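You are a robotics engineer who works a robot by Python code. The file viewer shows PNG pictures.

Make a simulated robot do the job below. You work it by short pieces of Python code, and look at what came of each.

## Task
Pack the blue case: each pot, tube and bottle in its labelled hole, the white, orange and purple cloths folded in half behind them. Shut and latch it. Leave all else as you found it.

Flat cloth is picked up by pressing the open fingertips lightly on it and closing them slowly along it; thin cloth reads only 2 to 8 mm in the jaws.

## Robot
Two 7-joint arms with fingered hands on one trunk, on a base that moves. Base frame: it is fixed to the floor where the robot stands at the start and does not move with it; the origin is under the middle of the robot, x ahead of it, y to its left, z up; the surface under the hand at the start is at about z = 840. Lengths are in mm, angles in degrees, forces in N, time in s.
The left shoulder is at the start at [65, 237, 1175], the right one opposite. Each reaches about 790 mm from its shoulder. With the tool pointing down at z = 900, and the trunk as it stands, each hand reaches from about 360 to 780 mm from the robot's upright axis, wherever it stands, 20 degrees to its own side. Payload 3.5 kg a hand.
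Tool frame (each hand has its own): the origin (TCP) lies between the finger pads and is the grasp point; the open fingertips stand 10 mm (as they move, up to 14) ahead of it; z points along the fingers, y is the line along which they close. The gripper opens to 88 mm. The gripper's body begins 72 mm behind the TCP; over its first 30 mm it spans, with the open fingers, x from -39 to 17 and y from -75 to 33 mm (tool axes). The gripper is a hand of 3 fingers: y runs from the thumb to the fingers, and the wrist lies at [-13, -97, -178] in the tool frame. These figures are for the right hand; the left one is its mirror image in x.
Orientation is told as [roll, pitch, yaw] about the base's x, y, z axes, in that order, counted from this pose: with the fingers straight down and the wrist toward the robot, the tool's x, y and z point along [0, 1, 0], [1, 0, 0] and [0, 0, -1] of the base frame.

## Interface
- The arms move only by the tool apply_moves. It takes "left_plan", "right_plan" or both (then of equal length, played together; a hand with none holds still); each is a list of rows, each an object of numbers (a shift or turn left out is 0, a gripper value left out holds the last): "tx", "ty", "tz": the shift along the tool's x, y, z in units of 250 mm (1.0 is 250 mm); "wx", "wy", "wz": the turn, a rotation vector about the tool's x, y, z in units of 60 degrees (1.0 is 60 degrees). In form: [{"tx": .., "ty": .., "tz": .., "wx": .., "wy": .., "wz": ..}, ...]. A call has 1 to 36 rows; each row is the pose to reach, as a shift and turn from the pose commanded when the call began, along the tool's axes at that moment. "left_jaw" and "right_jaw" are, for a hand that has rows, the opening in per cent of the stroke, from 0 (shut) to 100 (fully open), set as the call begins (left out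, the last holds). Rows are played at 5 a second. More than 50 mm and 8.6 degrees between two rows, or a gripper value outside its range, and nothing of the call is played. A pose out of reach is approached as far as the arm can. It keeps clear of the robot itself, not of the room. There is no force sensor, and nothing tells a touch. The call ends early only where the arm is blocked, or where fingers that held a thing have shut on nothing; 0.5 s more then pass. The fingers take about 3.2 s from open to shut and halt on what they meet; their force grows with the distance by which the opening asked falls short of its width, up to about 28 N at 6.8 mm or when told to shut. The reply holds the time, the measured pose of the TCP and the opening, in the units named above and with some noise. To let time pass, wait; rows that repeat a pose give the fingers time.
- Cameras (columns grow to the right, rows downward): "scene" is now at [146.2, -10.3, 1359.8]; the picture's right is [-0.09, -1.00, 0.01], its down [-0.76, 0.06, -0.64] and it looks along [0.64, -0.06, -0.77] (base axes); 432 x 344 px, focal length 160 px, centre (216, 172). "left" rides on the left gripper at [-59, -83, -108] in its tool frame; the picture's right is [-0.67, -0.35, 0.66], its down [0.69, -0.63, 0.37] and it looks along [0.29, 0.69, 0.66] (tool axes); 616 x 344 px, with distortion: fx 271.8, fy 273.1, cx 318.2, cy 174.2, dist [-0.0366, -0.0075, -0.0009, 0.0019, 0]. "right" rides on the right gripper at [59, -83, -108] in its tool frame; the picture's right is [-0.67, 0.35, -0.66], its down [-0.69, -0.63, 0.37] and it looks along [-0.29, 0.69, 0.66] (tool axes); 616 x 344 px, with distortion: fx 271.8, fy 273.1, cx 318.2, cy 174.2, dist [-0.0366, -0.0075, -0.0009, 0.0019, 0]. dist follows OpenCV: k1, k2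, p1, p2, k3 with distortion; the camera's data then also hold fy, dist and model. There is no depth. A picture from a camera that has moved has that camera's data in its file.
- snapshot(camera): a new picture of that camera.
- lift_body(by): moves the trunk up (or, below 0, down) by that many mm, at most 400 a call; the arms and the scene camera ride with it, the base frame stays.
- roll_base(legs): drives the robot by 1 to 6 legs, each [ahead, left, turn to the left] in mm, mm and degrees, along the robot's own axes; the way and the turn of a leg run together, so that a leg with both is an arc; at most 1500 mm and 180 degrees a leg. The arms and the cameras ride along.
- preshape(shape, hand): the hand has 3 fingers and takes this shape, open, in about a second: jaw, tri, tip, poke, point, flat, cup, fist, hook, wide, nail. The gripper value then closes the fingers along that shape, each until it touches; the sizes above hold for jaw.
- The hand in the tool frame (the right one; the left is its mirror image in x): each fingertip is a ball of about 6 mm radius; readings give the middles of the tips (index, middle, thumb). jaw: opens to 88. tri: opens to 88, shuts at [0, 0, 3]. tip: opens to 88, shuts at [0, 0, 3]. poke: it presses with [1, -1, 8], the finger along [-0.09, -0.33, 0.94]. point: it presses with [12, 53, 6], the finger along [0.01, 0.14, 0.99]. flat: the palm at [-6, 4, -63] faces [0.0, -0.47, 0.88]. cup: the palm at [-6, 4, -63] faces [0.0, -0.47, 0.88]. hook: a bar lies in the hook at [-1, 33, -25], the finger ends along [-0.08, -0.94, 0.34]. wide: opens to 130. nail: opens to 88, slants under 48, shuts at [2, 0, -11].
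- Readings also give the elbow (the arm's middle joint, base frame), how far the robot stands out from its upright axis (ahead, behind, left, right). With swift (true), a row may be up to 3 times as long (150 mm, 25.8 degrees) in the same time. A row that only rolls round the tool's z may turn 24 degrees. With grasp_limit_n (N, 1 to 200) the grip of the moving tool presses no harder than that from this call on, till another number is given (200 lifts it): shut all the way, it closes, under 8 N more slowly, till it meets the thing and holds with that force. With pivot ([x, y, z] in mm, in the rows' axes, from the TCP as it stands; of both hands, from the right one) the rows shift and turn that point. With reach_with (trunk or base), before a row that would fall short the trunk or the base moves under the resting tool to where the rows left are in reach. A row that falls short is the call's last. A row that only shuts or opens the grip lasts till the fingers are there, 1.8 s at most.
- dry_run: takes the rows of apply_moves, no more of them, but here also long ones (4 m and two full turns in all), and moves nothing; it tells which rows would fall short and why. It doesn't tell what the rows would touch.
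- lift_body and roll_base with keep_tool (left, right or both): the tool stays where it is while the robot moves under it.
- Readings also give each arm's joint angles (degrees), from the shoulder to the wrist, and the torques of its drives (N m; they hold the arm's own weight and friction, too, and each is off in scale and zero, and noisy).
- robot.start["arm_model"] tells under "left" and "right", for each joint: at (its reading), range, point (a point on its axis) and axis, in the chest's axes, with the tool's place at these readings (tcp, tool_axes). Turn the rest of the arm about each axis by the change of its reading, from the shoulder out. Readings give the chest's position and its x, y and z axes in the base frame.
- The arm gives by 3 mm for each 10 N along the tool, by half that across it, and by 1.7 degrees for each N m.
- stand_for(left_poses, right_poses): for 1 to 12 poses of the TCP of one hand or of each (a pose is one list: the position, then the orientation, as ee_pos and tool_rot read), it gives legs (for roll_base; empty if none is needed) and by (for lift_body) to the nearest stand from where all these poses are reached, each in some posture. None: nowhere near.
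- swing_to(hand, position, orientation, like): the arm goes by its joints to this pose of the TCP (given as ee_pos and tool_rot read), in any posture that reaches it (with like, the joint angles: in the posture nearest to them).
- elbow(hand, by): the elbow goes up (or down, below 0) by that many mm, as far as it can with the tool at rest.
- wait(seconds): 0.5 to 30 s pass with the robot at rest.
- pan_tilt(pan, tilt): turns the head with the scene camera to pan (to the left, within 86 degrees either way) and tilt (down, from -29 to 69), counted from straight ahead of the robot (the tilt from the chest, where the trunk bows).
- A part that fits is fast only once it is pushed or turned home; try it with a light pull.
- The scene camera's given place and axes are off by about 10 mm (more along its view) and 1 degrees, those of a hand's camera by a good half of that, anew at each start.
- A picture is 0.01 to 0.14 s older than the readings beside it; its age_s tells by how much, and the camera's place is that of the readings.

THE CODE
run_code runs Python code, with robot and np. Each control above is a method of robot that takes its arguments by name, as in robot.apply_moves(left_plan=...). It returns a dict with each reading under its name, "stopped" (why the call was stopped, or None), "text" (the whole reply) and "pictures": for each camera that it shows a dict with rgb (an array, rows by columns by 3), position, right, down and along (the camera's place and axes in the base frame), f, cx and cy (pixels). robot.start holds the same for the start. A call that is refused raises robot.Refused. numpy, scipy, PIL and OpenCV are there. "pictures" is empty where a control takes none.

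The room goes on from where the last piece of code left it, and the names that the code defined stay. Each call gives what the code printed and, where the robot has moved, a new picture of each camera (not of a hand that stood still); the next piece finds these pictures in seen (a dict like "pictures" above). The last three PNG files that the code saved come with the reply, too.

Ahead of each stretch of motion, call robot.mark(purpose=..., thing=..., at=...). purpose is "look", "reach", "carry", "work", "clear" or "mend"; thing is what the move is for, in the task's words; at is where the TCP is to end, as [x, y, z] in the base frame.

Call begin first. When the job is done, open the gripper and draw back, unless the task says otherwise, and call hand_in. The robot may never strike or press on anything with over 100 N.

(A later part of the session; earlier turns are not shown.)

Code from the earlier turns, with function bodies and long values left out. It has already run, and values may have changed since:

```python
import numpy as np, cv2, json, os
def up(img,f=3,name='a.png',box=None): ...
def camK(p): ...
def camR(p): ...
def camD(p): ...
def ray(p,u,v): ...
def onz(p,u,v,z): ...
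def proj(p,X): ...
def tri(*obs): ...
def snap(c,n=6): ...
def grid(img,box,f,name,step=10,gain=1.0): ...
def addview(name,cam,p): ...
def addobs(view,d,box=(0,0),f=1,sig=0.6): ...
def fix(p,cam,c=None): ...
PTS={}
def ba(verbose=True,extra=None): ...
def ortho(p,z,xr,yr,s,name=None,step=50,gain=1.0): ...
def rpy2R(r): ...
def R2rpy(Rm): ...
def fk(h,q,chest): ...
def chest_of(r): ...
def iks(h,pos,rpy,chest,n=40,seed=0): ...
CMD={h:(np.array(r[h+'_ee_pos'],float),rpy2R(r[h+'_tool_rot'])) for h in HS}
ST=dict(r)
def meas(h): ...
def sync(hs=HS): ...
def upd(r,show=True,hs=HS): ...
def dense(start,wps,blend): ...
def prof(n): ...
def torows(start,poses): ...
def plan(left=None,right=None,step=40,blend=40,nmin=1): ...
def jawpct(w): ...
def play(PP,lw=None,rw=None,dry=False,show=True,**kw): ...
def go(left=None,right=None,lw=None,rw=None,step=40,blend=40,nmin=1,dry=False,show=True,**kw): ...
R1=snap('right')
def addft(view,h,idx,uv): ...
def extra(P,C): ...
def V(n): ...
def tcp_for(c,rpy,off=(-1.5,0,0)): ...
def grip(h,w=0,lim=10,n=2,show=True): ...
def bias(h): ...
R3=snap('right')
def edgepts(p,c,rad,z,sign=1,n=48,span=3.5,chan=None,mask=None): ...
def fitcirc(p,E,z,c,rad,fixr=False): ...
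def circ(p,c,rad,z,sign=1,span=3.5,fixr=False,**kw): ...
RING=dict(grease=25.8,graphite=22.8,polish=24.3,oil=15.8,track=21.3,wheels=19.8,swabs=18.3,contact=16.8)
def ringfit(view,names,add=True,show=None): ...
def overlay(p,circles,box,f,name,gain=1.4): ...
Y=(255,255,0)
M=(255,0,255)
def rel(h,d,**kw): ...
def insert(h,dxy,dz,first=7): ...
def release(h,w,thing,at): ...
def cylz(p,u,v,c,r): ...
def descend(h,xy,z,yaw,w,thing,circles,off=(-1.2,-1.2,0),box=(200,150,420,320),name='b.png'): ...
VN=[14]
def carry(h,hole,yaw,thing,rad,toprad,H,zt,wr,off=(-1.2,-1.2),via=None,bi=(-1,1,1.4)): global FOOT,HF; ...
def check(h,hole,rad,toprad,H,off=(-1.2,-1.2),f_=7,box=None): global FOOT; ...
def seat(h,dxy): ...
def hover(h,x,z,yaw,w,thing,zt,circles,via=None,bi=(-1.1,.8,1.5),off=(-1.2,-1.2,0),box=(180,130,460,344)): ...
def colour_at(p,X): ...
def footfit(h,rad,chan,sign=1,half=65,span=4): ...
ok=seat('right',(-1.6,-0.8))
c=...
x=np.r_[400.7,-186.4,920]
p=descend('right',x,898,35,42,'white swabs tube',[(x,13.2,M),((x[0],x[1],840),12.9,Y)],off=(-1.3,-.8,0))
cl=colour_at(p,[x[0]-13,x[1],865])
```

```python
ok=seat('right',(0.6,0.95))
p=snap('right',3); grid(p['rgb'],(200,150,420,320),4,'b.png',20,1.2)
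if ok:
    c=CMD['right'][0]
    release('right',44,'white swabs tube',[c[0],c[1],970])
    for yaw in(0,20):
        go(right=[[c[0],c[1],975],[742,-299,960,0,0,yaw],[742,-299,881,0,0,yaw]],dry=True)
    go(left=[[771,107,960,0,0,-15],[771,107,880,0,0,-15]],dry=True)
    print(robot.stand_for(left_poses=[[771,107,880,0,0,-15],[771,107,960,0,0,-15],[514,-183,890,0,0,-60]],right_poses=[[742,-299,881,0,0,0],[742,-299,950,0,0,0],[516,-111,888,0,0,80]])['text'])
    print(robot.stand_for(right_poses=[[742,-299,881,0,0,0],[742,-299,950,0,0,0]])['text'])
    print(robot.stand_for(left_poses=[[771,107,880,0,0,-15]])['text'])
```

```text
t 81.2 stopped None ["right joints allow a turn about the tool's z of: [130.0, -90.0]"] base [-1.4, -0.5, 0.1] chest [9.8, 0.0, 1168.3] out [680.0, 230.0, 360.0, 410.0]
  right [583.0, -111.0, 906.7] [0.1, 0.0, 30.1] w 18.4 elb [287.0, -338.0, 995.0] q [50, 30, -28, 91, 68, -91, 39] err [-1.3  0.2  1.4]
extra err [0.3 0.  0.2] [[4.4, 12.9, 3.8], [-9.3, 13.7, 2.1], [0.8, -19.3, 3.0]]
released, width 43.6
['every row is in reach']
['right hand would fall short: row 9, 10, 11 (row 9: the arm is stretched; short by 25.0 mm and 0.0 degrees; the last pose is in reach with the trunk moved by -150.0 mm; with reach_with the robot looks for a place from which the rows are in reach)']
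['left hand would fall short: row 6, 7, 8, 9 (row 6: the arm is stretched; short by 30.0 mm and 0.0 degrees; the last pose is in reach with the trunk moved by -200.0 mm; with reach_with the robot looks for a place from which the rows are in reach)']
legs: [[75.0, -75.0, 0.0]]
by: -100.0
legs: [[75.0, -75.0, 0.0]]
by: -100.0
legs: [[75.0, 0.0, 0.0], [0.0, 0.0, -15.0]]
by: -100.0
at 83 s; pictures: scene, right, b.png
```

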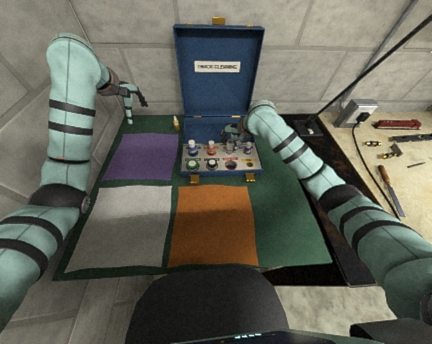

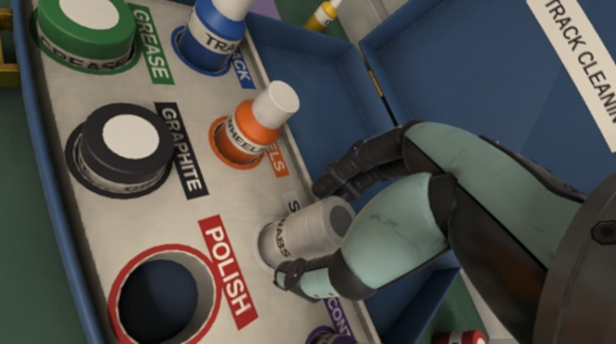

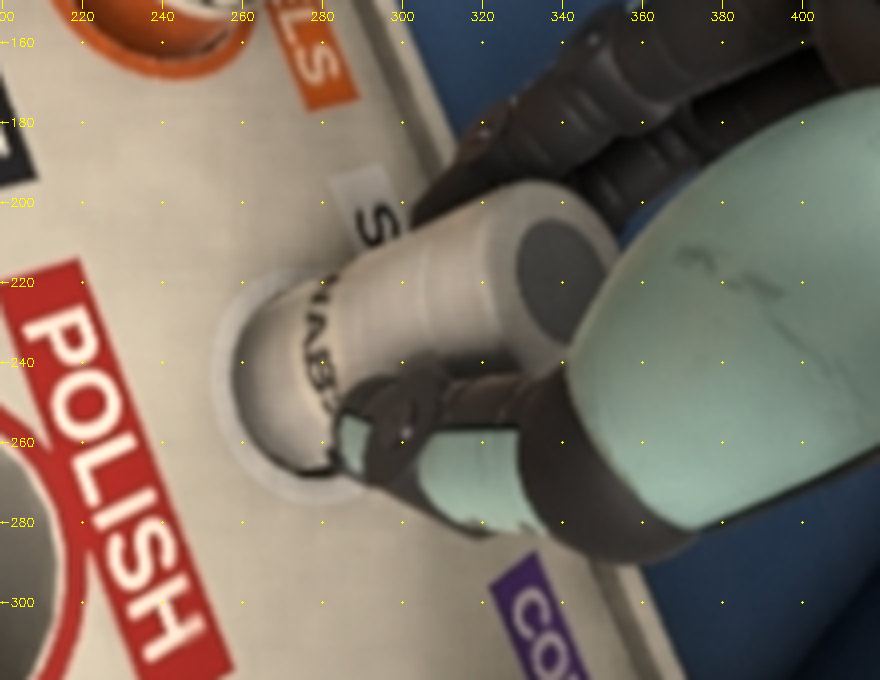

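```python
grid(R1['rgb'],(0,0,330,280),4,'a.png',20,2.5)
grid(R3['rgb'],(0,0,380,320),4,'b.png',20,2.0)
for pit in(-10,-15,-20,-25):
    print(pit,rpy2R([0,pit,0])[:,2]); go(left=[[771,107,960,0,pit,-10],[771,107,880,0,pit,-10]],dry=True)
c=CMD['right'][0]
for yaw,pit in((0,0),(-5,0),(5,0),(0,-5),(0,-8)):
    print(yaw,pit);go(right=[[c[0],c[1],975],[742,-299,960,0,pit,yaw],[742,-299,881,0,pit,yaw]],dry=True,step=25)
```

```text
-10 [ 0.2  0.  -1. ]
['left hand would fall short: row 7, 8, 9 (row 7: the arm is stretched; short by 12.0 mm and 0.0 degrees; the last pose is in reach with the trunk moved by -100.0 mm; with reach_with the robot looks for a place from which the rows are in reach)']
-15 [ 0.3  0.  -1. ]
['left hand would fall short: row 9 (row 9: the arm is stretched; short by 7.0 mm and 0.0 degrees; the last pose is in reach with the trunk moved by -100.0 mm; with reach_with the robot looks for a place from which the rows are in reach)']
-20 [ 0.3  0.  -0.9]
['every row is in reach']
-25 [ 0.4  0.  -0.9]
['every row is in reach']
0 0
['every row is in reach']
-5 0
['every row is in reach']
5 0
['right hand would fall short: row 16, 17 (row 16: the arm is stretched; short by 8.0 mm and 0.0 degrees; the last pose is in reach with the trunk moved by -100.0 mm; with reach_with the robot looks for a place from which the rows are in reach)']
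0 -5
['every row is in reach']
0 -8
['every row is in reach']
at 83 s; pictures: scene, a.png, b.png
```

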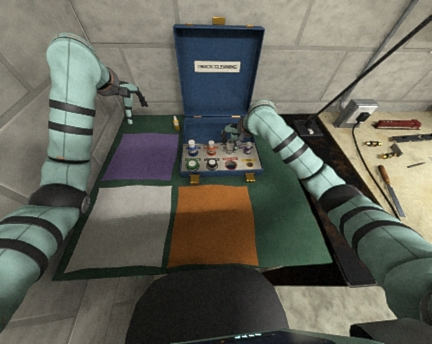

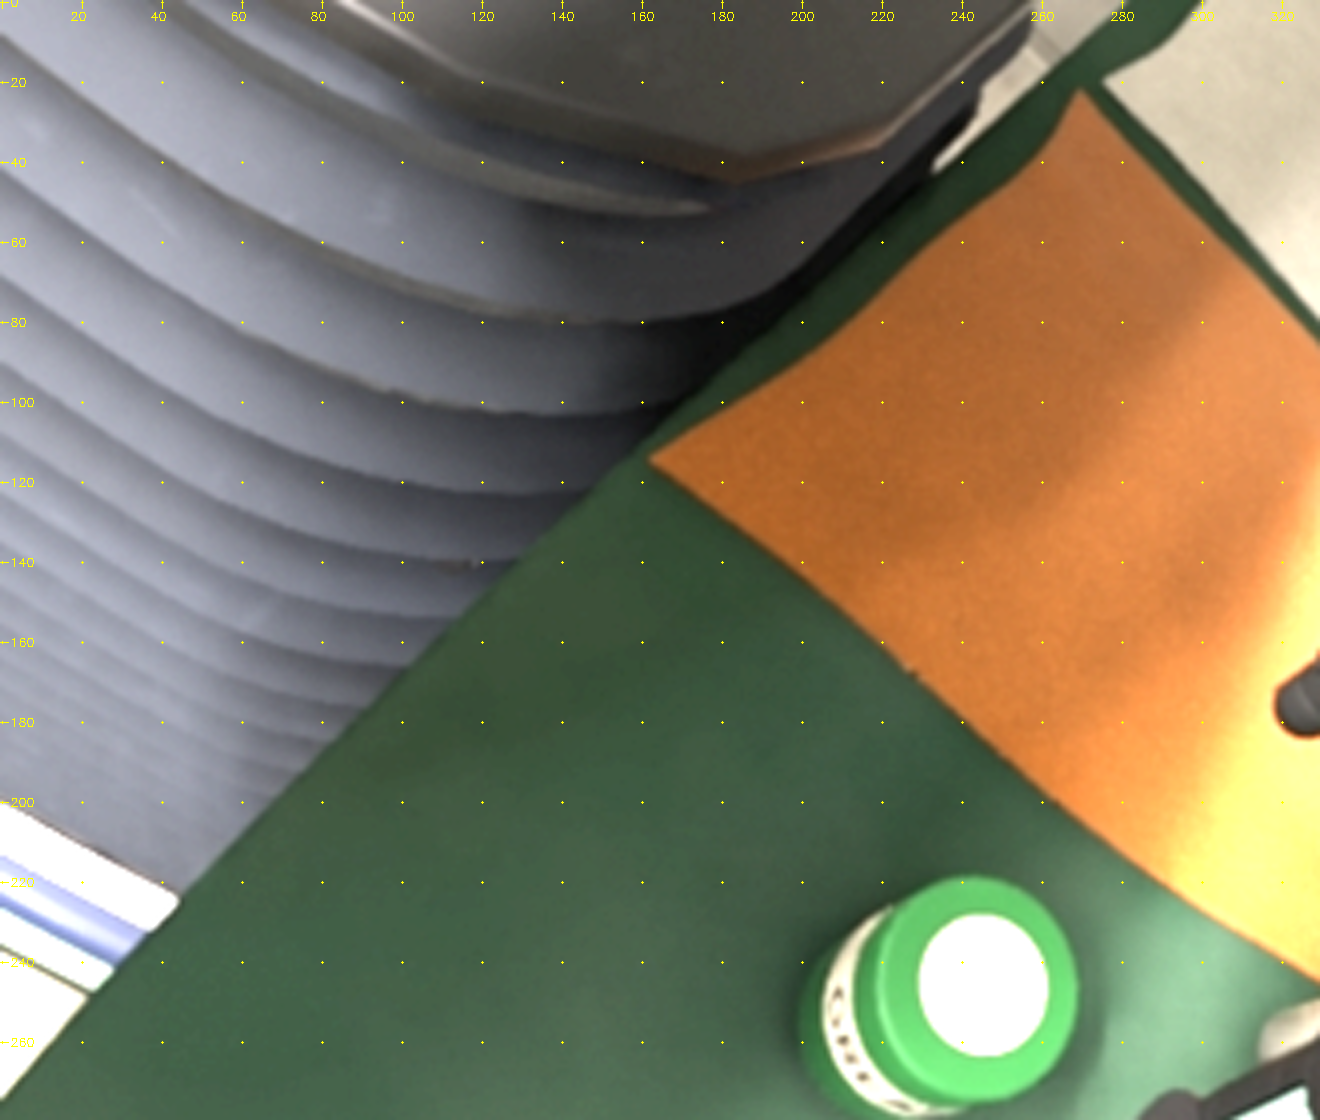

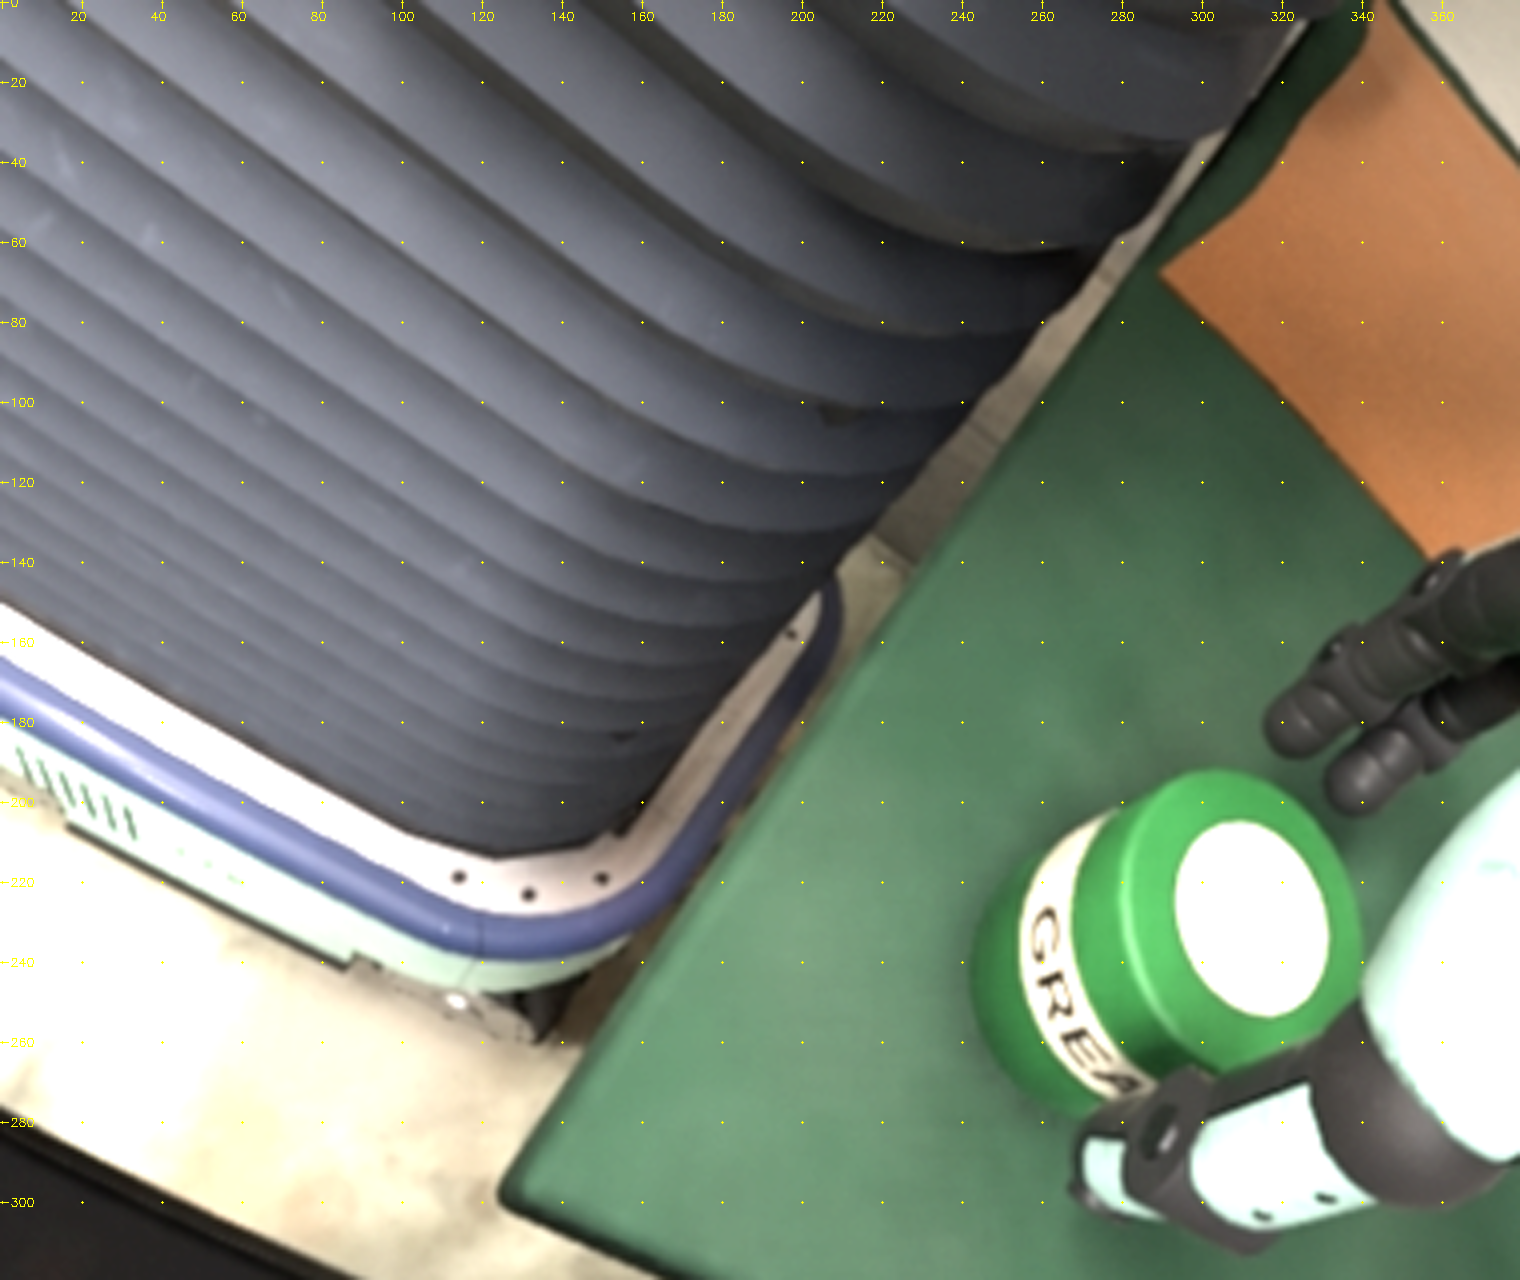

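```python
xr=PTS['t_red']; xo=PTS['t_oil']; c=CMD['right'][0]
RR=[0,-7,-2]; RL=[0,-21,-5]
TR=tcp_for([xr[0],xr[1],930],RR,(-1.3,-.8,0)); TL=tcp_for([xo[0]-4,xo[1],945],RL,(1.3,-.8,0))
WR=[[c[0],c[1],985],[700,-280,975,*RR],TR]; WL=[[700,130,990,*RL],TL]
go(left=WL,right=WR,dry=True)
robot.mark(purpose='reach',thing='red polish pot',at=TR[:3].tolist())
go(left=WL,right=WR,rw=56,lw=40,blend=30)
addview('R19','right',snap('right'));addview('L19','left',snap('left'))
overlay(V('R19'),[(xr,12,M),((xr[0],xr[1],840),19.3,Y)],(180,130,460,344),5,'a.png',1.3)
overlay(V('L19'),[(xo,1.5,M),((xo[0],xo[1],840),10.4,Y)],(230,130,510,344),5,'b.png',1.6)
print(circ(V('R19'),xr,12,xr[2]))
```

```text
['every row is in reach']
t 86.1 stopped None ["left joints allow a turn about the tool's z of: [30.0, -40.0]", "right joints allow a turn about the tool's z of: [50.0, -20.0]"] base [-1.4, -0.5, 0.1] chest [10.5, -0.6, 1168.2] out [810.0, 230.0, 310.0, 400.0]
  left [766.5, 107.0, 947.1] [-0.1, -21.2, -4.9] w 39.2 elb [341.0, 231.0, 1050.0] q [68, 13, -18, 47, 24, -54, 39] err [-1.3  1.5  1.8]
  right [742.1, -296.9, 931.6] [-0.1, -6.8, -1.9] w 55.4 elb [335.0, -330.0, 1074.0] q [67, 32, -21, 45, 52, -66, 31] err [-1.3  1.1  1.5]
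(array([ 742.2, -300.8,   12. ]), np.float64(0.08), 48)
at 86 s; pictures: scene, right, left, a.png, b.png
```

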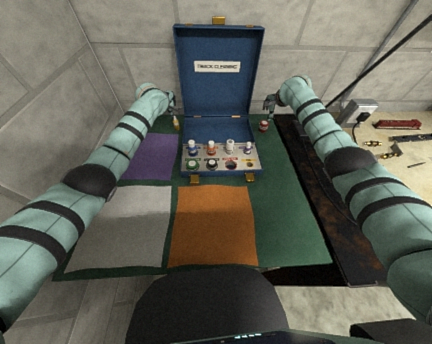

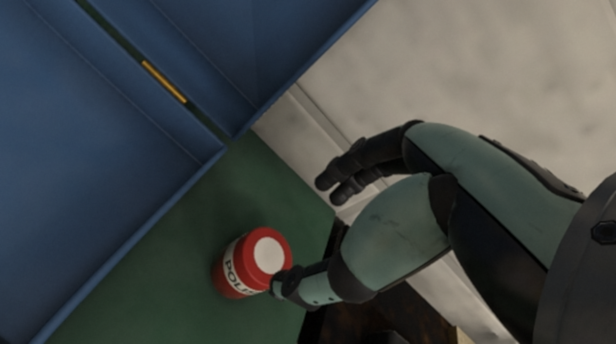

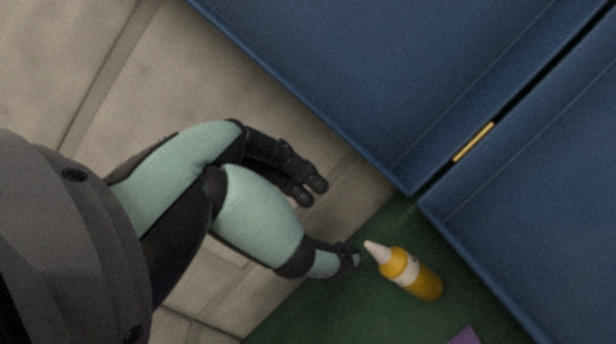

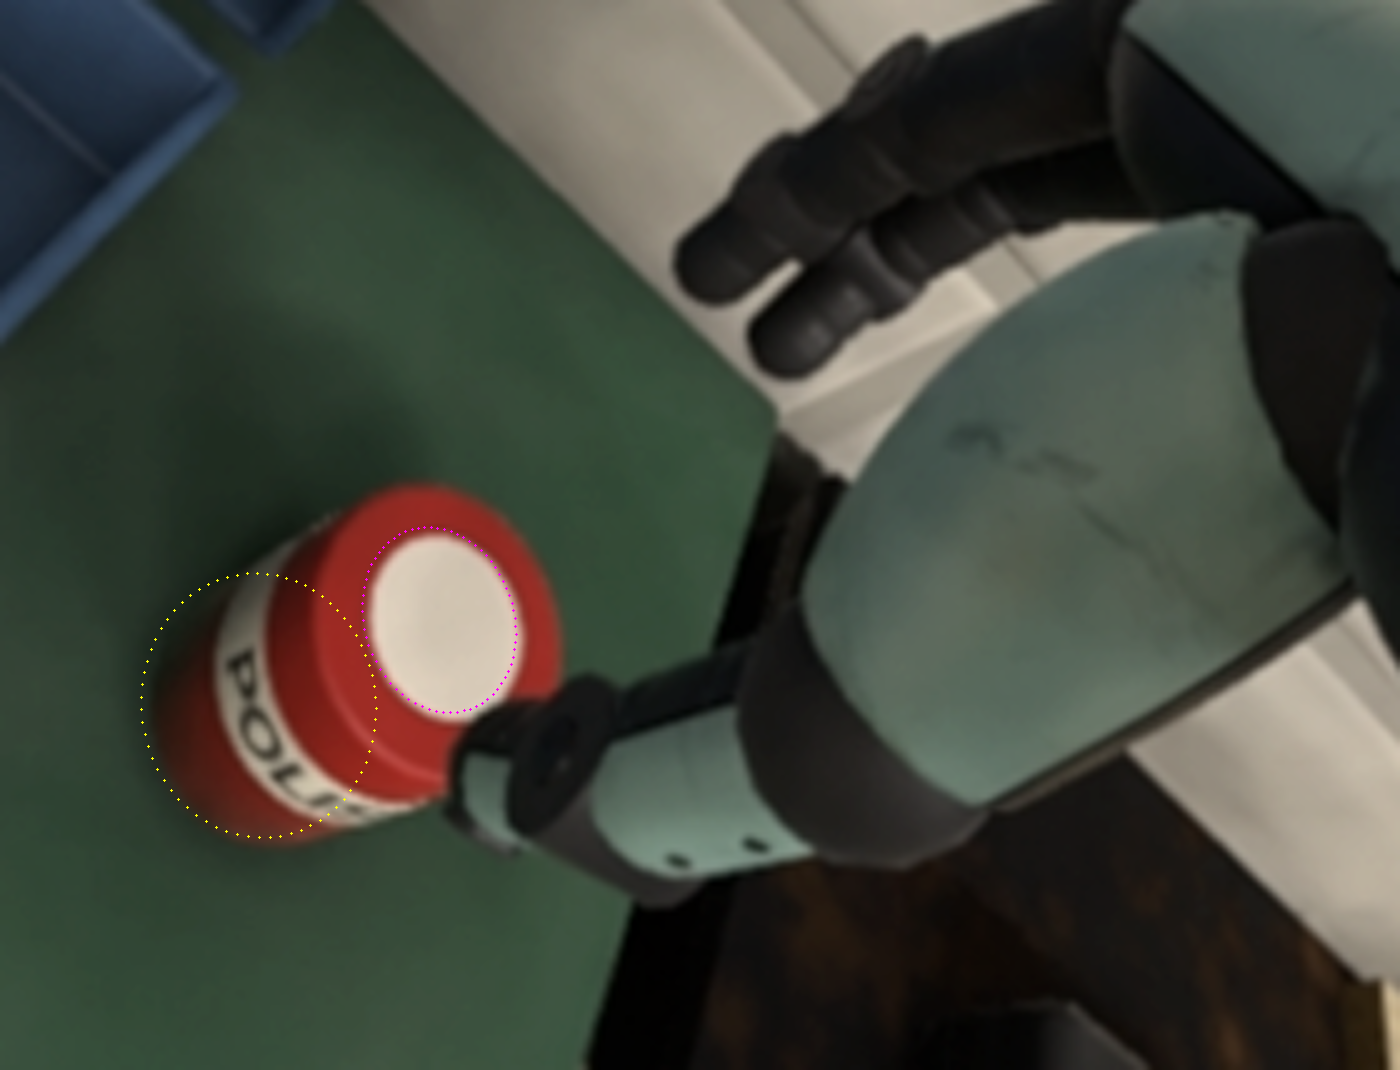

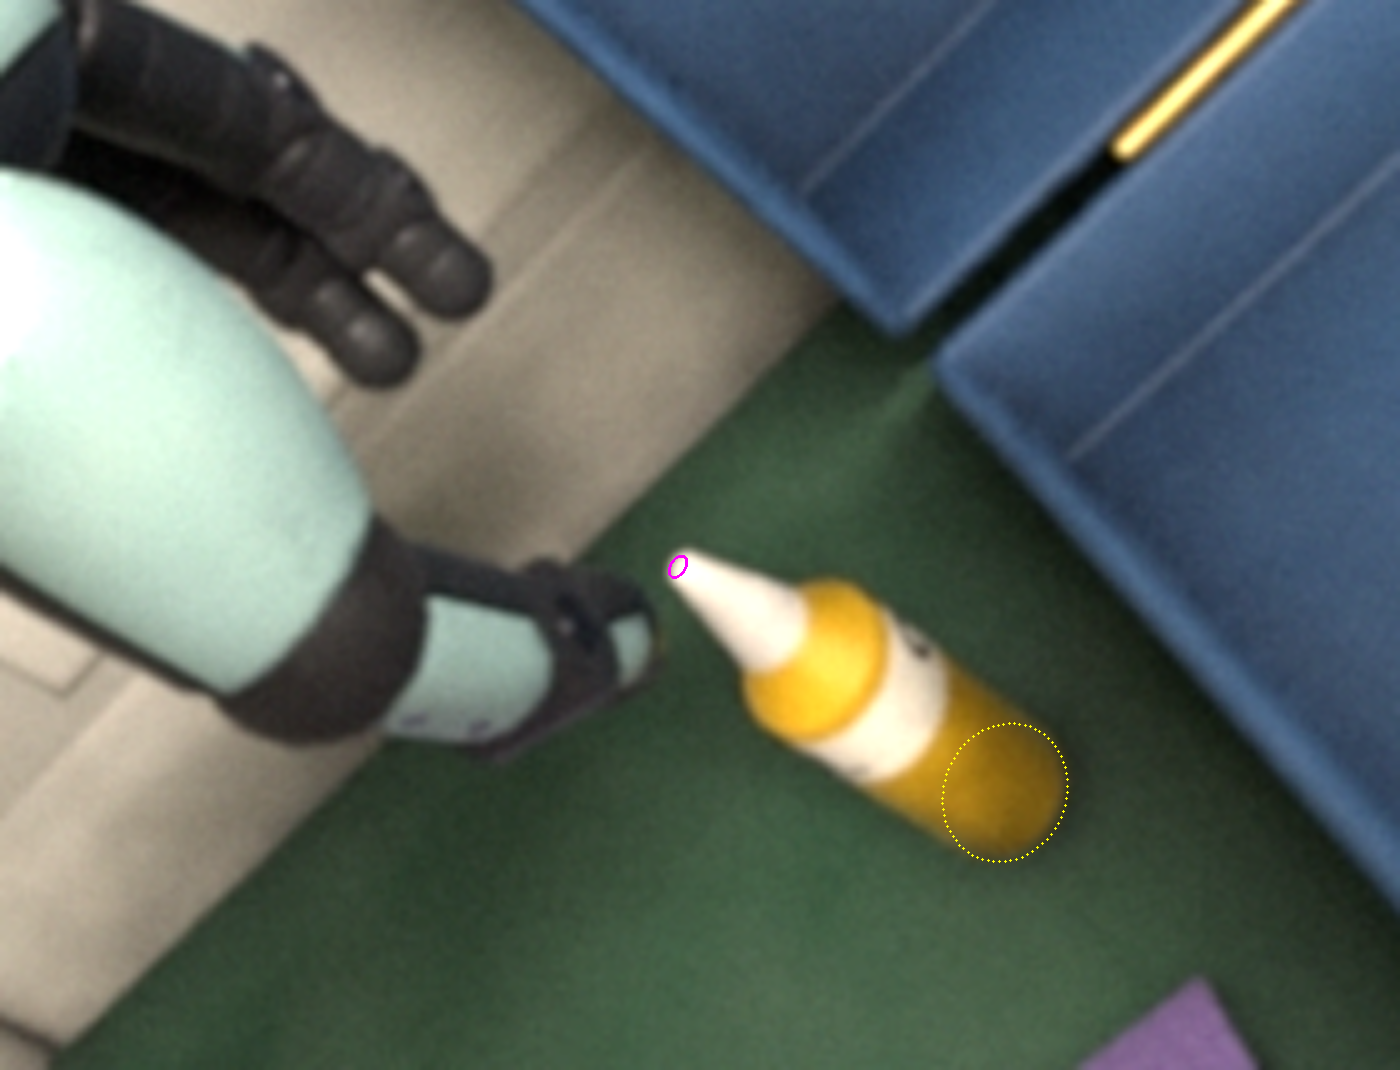

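```python
def descend2(h,c,rpy,w,thing,circles,off,box,name='b.png'):
    T=tcp_for(c,rpy,off); T[:3]-=bias(h)
    robot.mark(purpose='reach',thing=thing,at=T[:3].tolist())
    go(**{h:[T]},**{h[0]+'w':w},step=20)
    p=fix(snap(h,3),h); overlay(p,circles,box,5,name,1.4); return p
def carry2(h,foot0,hole,rpy,thing,rad,toprad,H,zt,wr,via=None,bi=(-1,.8,1.4),other=None):
    global FTOOL,ATOOL
    grip(h,0,10,2); p,Rm=meas(h); FTOOL=Rm.T@(np.array(foot0)-p); ATOOL=Rm.T@[0,0,1.]; print('foot in tool',FTOOL)
    X=PTS['h_'+hole]; T=tcp_for([X[0],X[1],871+12],rpy,FTOOL); T[:3]-=bi
    c=CMD[h][0]; W=[[c[0]-3,c[1],c[2]+50]]+(via or [])+[[T[0],T[1],zt,*rpy],T]
    go(**{h:W},**(other or {}),dry=True)
    if not wr[0]<ST[h+'_grip_width']<wr[1]: print('grip width odd'); return
    robot.mark(purpose='carry',thing=thing,at=T[:3].tolist())
    go(**{h:W},**(other or {}),blend=30); check2(h,hole,rad,toprad,H)
def check2(h,hole,rad,toprad,H):
    global FOOT
    VN[0]+=1; n=h[0].upper()+str(VN[0]); addview(n,h,snap(h))
    p,Rm=meas(h); FOOT=p+Rm@FTOOL; print(n,'foot',FOOT,ST[h+'_fingertips'])
    o=ringfit(n,[hole],add=False); X=PTS['h_'+hole]; c=np.r_[o[hole][:2],X[2]] if hole in o else X
    print('foot to hole',c[:2]-FOOT[:2])
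    overlay(V(n),[(FOOT+Rm@ATOOL*H,toprad,M),(FOOT,rad,Y),(c,RING[hole]-3.7,M)],((200,150,420,320) if h=='right' else (250,150,470,320)),7,'a.png',1.4)
VN[0]=20
x=np.r_[742.4,-300.8,885.9]
p=descend2('right',[x[0],x[1],877],RR,53,'red polish pot',[(x,12,M),((x[0],x[1],840),19.3,Y)],(-1.3,-.6,3),(200,150,420,320))
xx,m,n=circ(p,x,12,x[2]); print(xx,m,n)
if n>30 and np.linalg.norm(xx[:2]-x[:2])<2.5:
    carry2('right',[x[0],x[1],840],'polish',[0,-7,78],'red polish pot',19.3,12,46,965,(27,41),via=[[660,-280,975,0,-7,20],[530,-200,975,0,-7,65]])
    print(circ(V('R%d'%VN[0]),FOOT,12,FOOT[2]+46)); footfit('right',19.2,lambda im:im[...,0]-im[...,2])
```

```text
t 87.4 stopped None ["right joints allow a turn about the tool's z of: [40.0, -10.0]"] base [-1.4, -0.5, 0.1] chest [10.5, -0.7, 1168.2] out [810.0, 230.0, 310.0, 390.0]
  right [742.4, -299.6, 879.7] [-0.1, -6.8, -1.8] w 53.2 elb [334.0, -318.0, 1062.0] q [65, 30, -22, 38, 50, -56, 26] err [-1.5  1.   1.2]
[ 742.5 -301.    11.9] 0.02 48
t 89.1 stopped None ["right joints allow a turn about the tool's z of: [40.0, -10.0]"] base [-1.4, -0.5, 0.1] chest [10.5, -0.7, 1168.2] out [810.0, 230.0, 310.0, 390.0]
  right [742.4, -299.6, 879.9] [0.0, -6.8, -1.9] w 30.4 elb [334.0, -318.0, 1062.0] q [65, 30, -22, 38, 50, -56, 26] err [-1.5  1.   1.4]
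tips [[4.9, 20.9, 2.7], [-8.8, 21.5, 4.3], [0.1, -25.0, 3.5]]
foot in tool [-1.2 -4.7 39.6]
['every row is in reach']
t 93.4 stopped None ["right joints allow a turn about the tool's z of: [140.0, -220.0]"] base [-1.4, -0.5, 0.1] chest [10.0, -0.6, 1168.6] out [810.0, 230.0, 310.0, 450.0]
  right [515.4, -110.9, 923.3] [-0.1, -6.9, 77.8] w 30.0 elb [269.0, -370.0, 994.0] q [46, 35, -22, 93, 106, -95, -10] err [-0.8  0.7  1.8]
R21 foot [ 516.7 -111.1  883.4] [[4.9, 20.9, 2.7], [-8.8, 21.5, 4.3], [0.1, -25.0, 3.5]]
R21 polish [516.63, -110.84, 24.39] 0.06 24 d [0.2 0. ]
foot to hole [-0.   0.2]
(array([ 517.4, -111.2,   12. ]), np.float64(0.09), 48)
foot fit [517.42, -111.04] 0.09 42 43 shift [0.8 0. ]
at 93 s; pictures: scene, right, b.png, a.png
```

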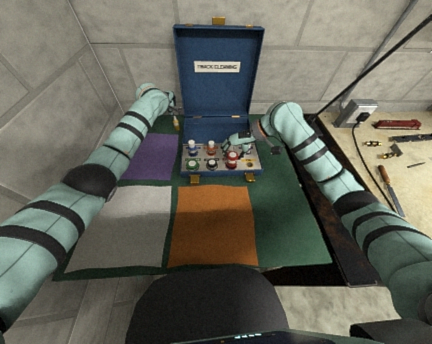

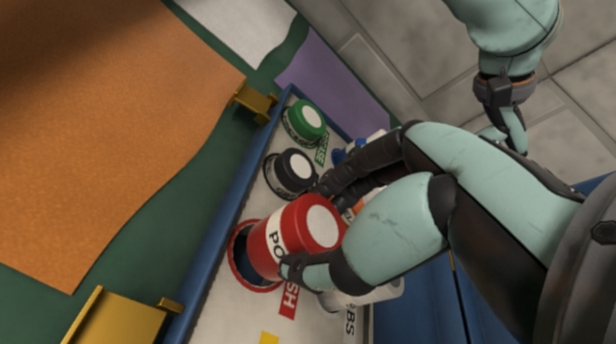

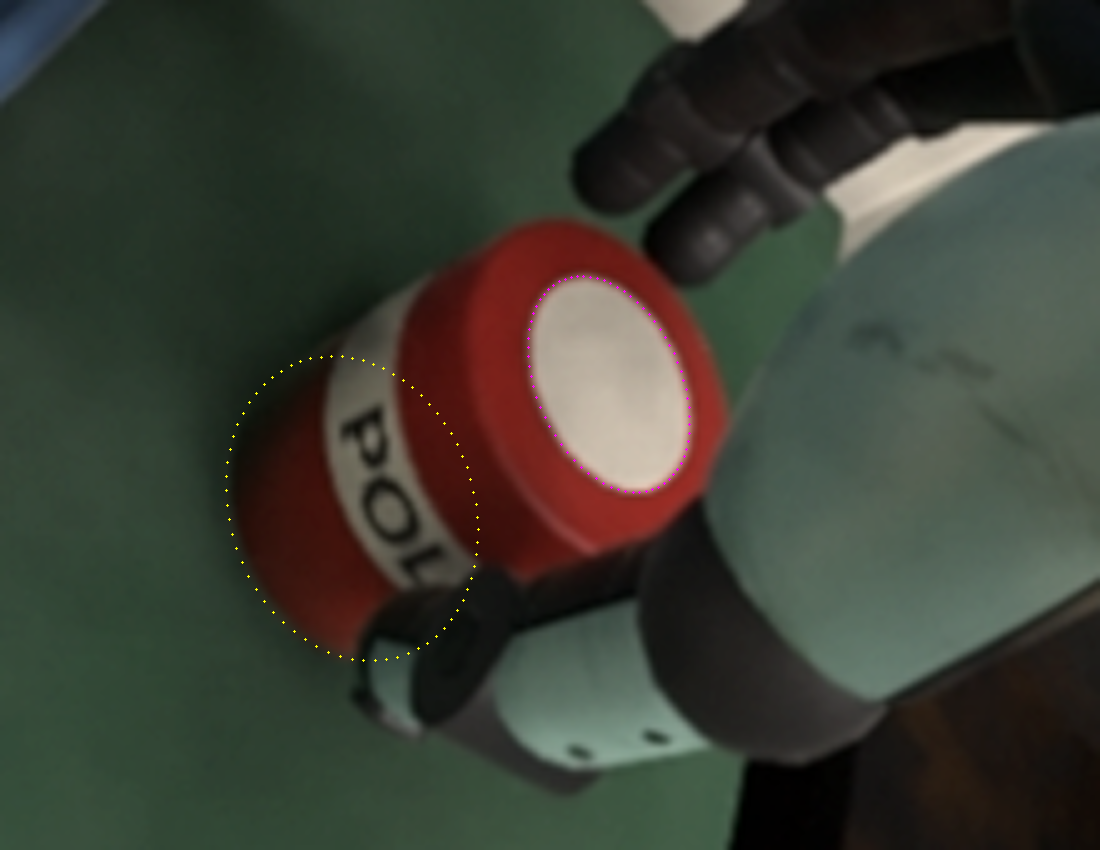

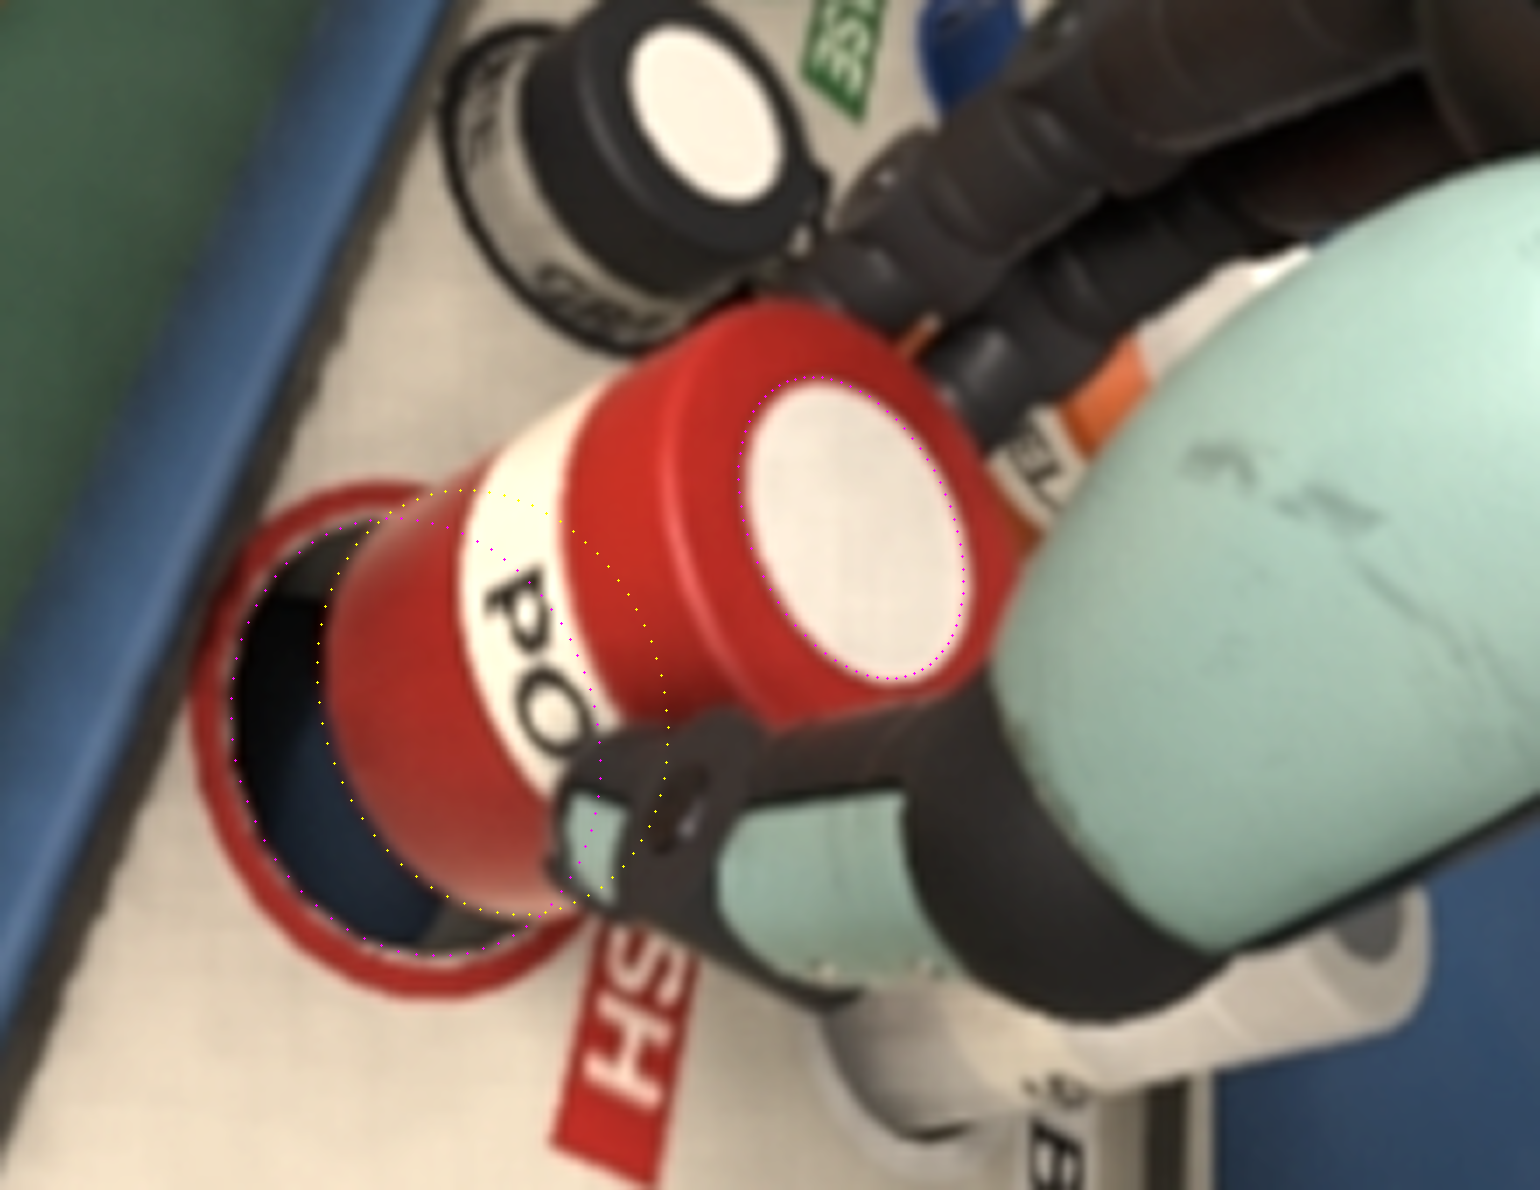

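```python
ok=seat('right',(-0.8,0.2))
p=snap('right',3); grid(p['rgb'],(200,150,420,320),4,'c.png',20,1.2)
xo=np.r_[771.3,106.6,912.3]
print('oil label',[cylz(V('L19'),X/5+229.5,Y_/5+129.5,xo,10.4) for X,Y_ in((938,735),(876,695))])
if ok:
    c=CMD['right'][0]
    release('right',52,'red polish pot',[c[0],c[1],970])
    TL=tcp_for([xo[0],xo[1],877],RL,(1.3,-.6,3)); TL[:3]-=bias('left')
    WR=[[c[0],c[1],975],[480,-350,985,0,0,50]]; WL=[[TL[0],TL[1],925],TL]
    go(left=WL,right=WR,dry=True)
    robot.mark(purpose='reach',thing='yellow oil bottle',at=TL[:3].tolist())
    go(left=WL,right=WR,lw=36,blend=30)
    p=fix(snap('left'),'left')
    overlay(p,[(xo,1.5,M),((xo[0],xo[1],840),10.4,Y)],(230,130,510,344),5,'b.png',1.6); print(ST['left_fingertips'])
```

```text
t 95.3 stopped None ["right joints allow a turn about the tool's z of: [140.0, -220.0]"] base [-1.4, -0.5, 0.1] chest [10.0, -0.5, 1168.6] out [810.0, 230.0, 310.0, 440.0]
  right [513.8, -111.2, 887.6] [-0.1, -6.8, 77.8] w 30.4 elb [257.0, -365.0, 977.0] q [43, 33, -22, 91, 102, -92, -15] err [-1.6  0.2  1.8]
extra err [-0.8 -0.5  0. ] [[4.9, 20.9, 2.7], [-8.9, 21.3, 3.0], [-1.5, -25.7, 3.4]]
oil label [np.float64(869.3), np.float64(882.5)]
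released, width 54.8
['every row is in reach']
t 100.0 stopped None ["left joints allow a turn about the tool's z of: [10.0, -20.0]", "right joints allow a turn about the tool's z of: [110.0, -60.0]"] base [-1.4, -0.5, 0.1] chest [9.2, -1.5, 1169.2] out [810.0, 230.0, 300.0, 580.0]
  left [771.5, 104.6, 879.9] [-0.1, -21.2, -4.9] w 36.2 elb [342.0, 209.0, 1057.0] q [70, 9, -22, 29, 18, -36, 37] err [-0.4  0.6  2. ]
  right [478.3, -348.7, 986.3] [0.0, 0.0, 50.1] w 54.0 elb [165.0, -500.0, 1060.0] q [28, 65, -1, 102, 117, -97, 3] err [-1.7  1.3  1.3]
[[-4.5, 23.6, 3.3], [9.2, 24.9, 2.9], [-0.3, -24.7, 3.9]]
at 100 s; pictures: scene, right, left, c.png, b.png
```

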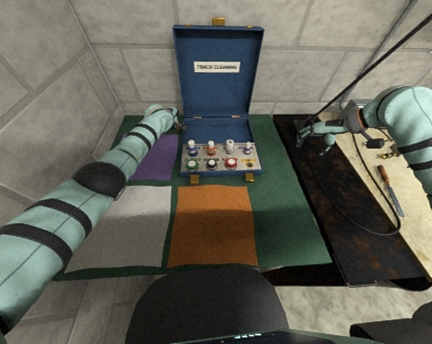

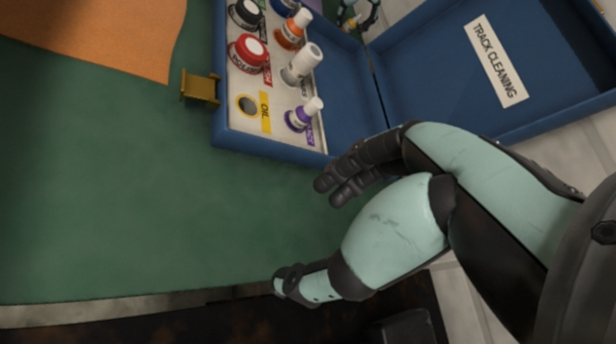

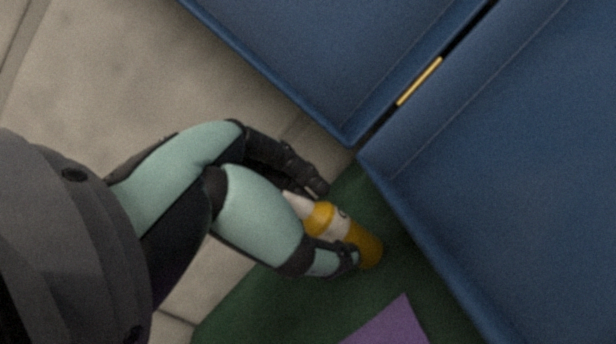

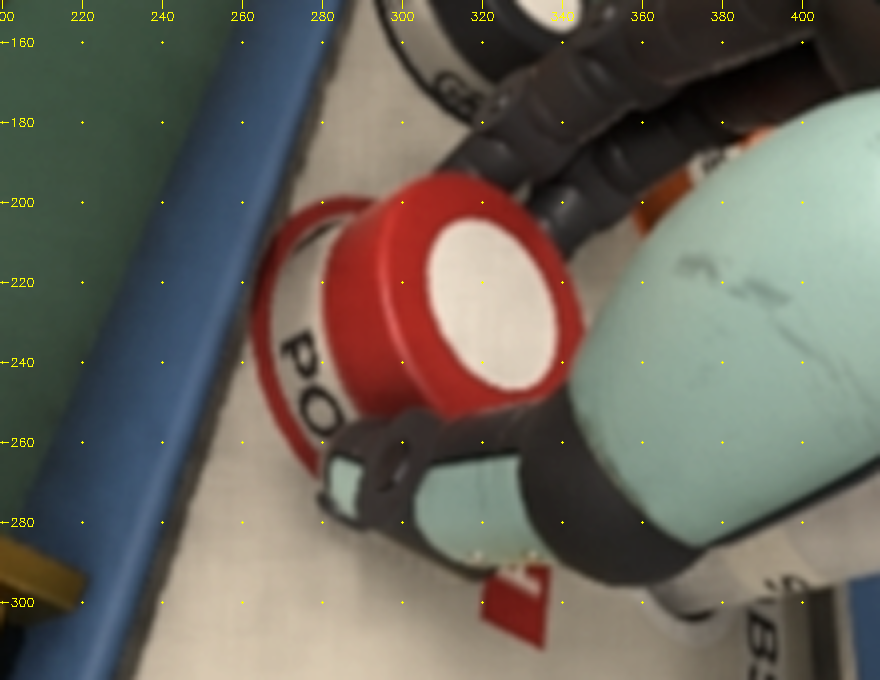

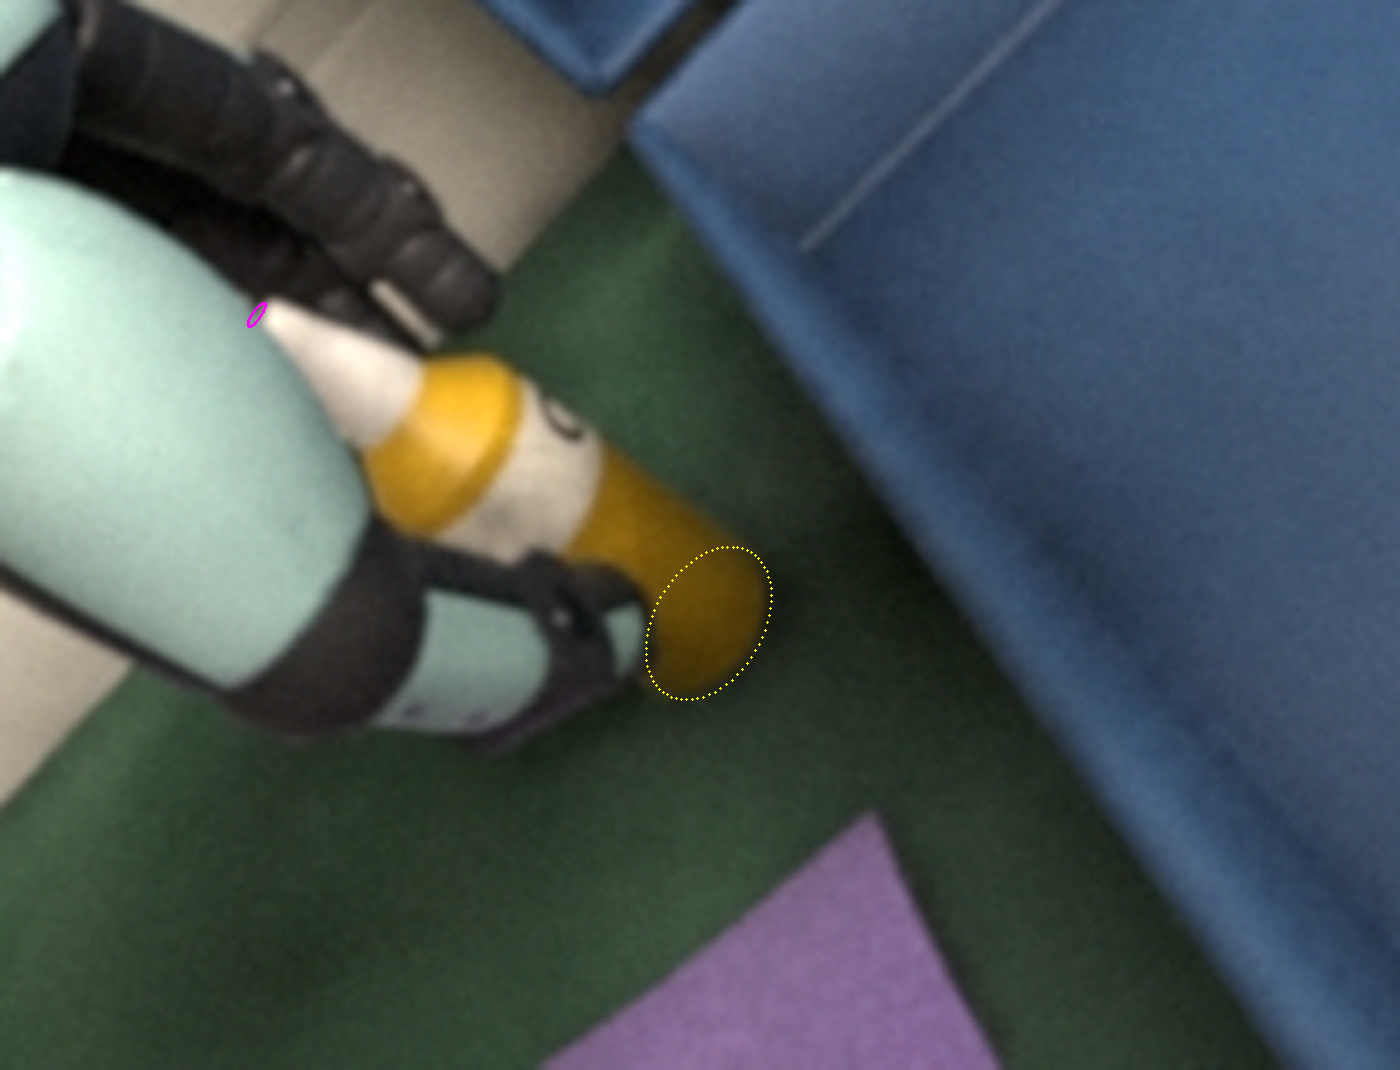

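```python
carry2('left',[771.5,106.6,840],'oil',[0,-21,-52],'yellow oil bottle',10.4,1.5,72,985,(10,25),via=[[720,90,990,0,-21,-12],[560,-110,995,0,-21,-42]],bi=(-1,1,1.6))
footfit('left',10.3,lambda im:im[...,0]-im[...,2])
RS=fix(snap('right'),'right'); overlay(RS,[(FOOT,10.4,Y),(PTS['h_oil'],12,M)],(200,50,340,150),9,'b.png',1.3);
```

```text
t 101.6 stopped None ["left joints allow a turn about the tool's z of: [10.0, -20.0]"] base [-1.4, -0.5, 0.1] chest [9.2, -1.6, 1169.2] out [810.0, 230.0, 300.0, 580.0]
  left [771.0, 104.7, 880.3] [0.0, -21.2, -4.9] w 16.8 elb [341.0, 210.0, 1055.0] q [70, 10, -22, 30, 18, -36, 37] err [-0.9  0.7  2.4]
tips [[-5.2, 12.2, 3.2], [10.1, 14.2, 2.5], [0.7, -15.2, 2.7]]
foot in tool [  1.9 -14.3  37.7]
['every row is in reach']
t 105.6 stopped None ["left joints allow a turn about the tool's z of: [90.0, -50.0]"] base [-1.4, -0.5, 0.1] chest [9.1, -2.0, 1167.9] out [550.0, 230.0, 300.0, 580.0]
  left [513.2, -183.6, 924.3] [0.3, -21.1, -51.8] w 16.6 elb [320.0, 211.0, 1014.0] q [64, 10, -55, 84, 44, -57, 44] err [-0.4  1.5  2.6]
L22 foot [ 515.  -182.5  884. ] [[-5.2, 12.2, 3.2], [10.4, 12.5, 2.9], [0.7, -15.2, 2.7]]
L22 oil [515.6, -183.95, 15.82] 0.11 37 d [ 1.3 -0.9]
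foot to hole [ 0.6 -1.5]
foot fit [519.71, -184.83] 0.15 33 39 shift [ 4.7 -2.3]
at 106 s; pictures: scene, left, a.png, b.png
```

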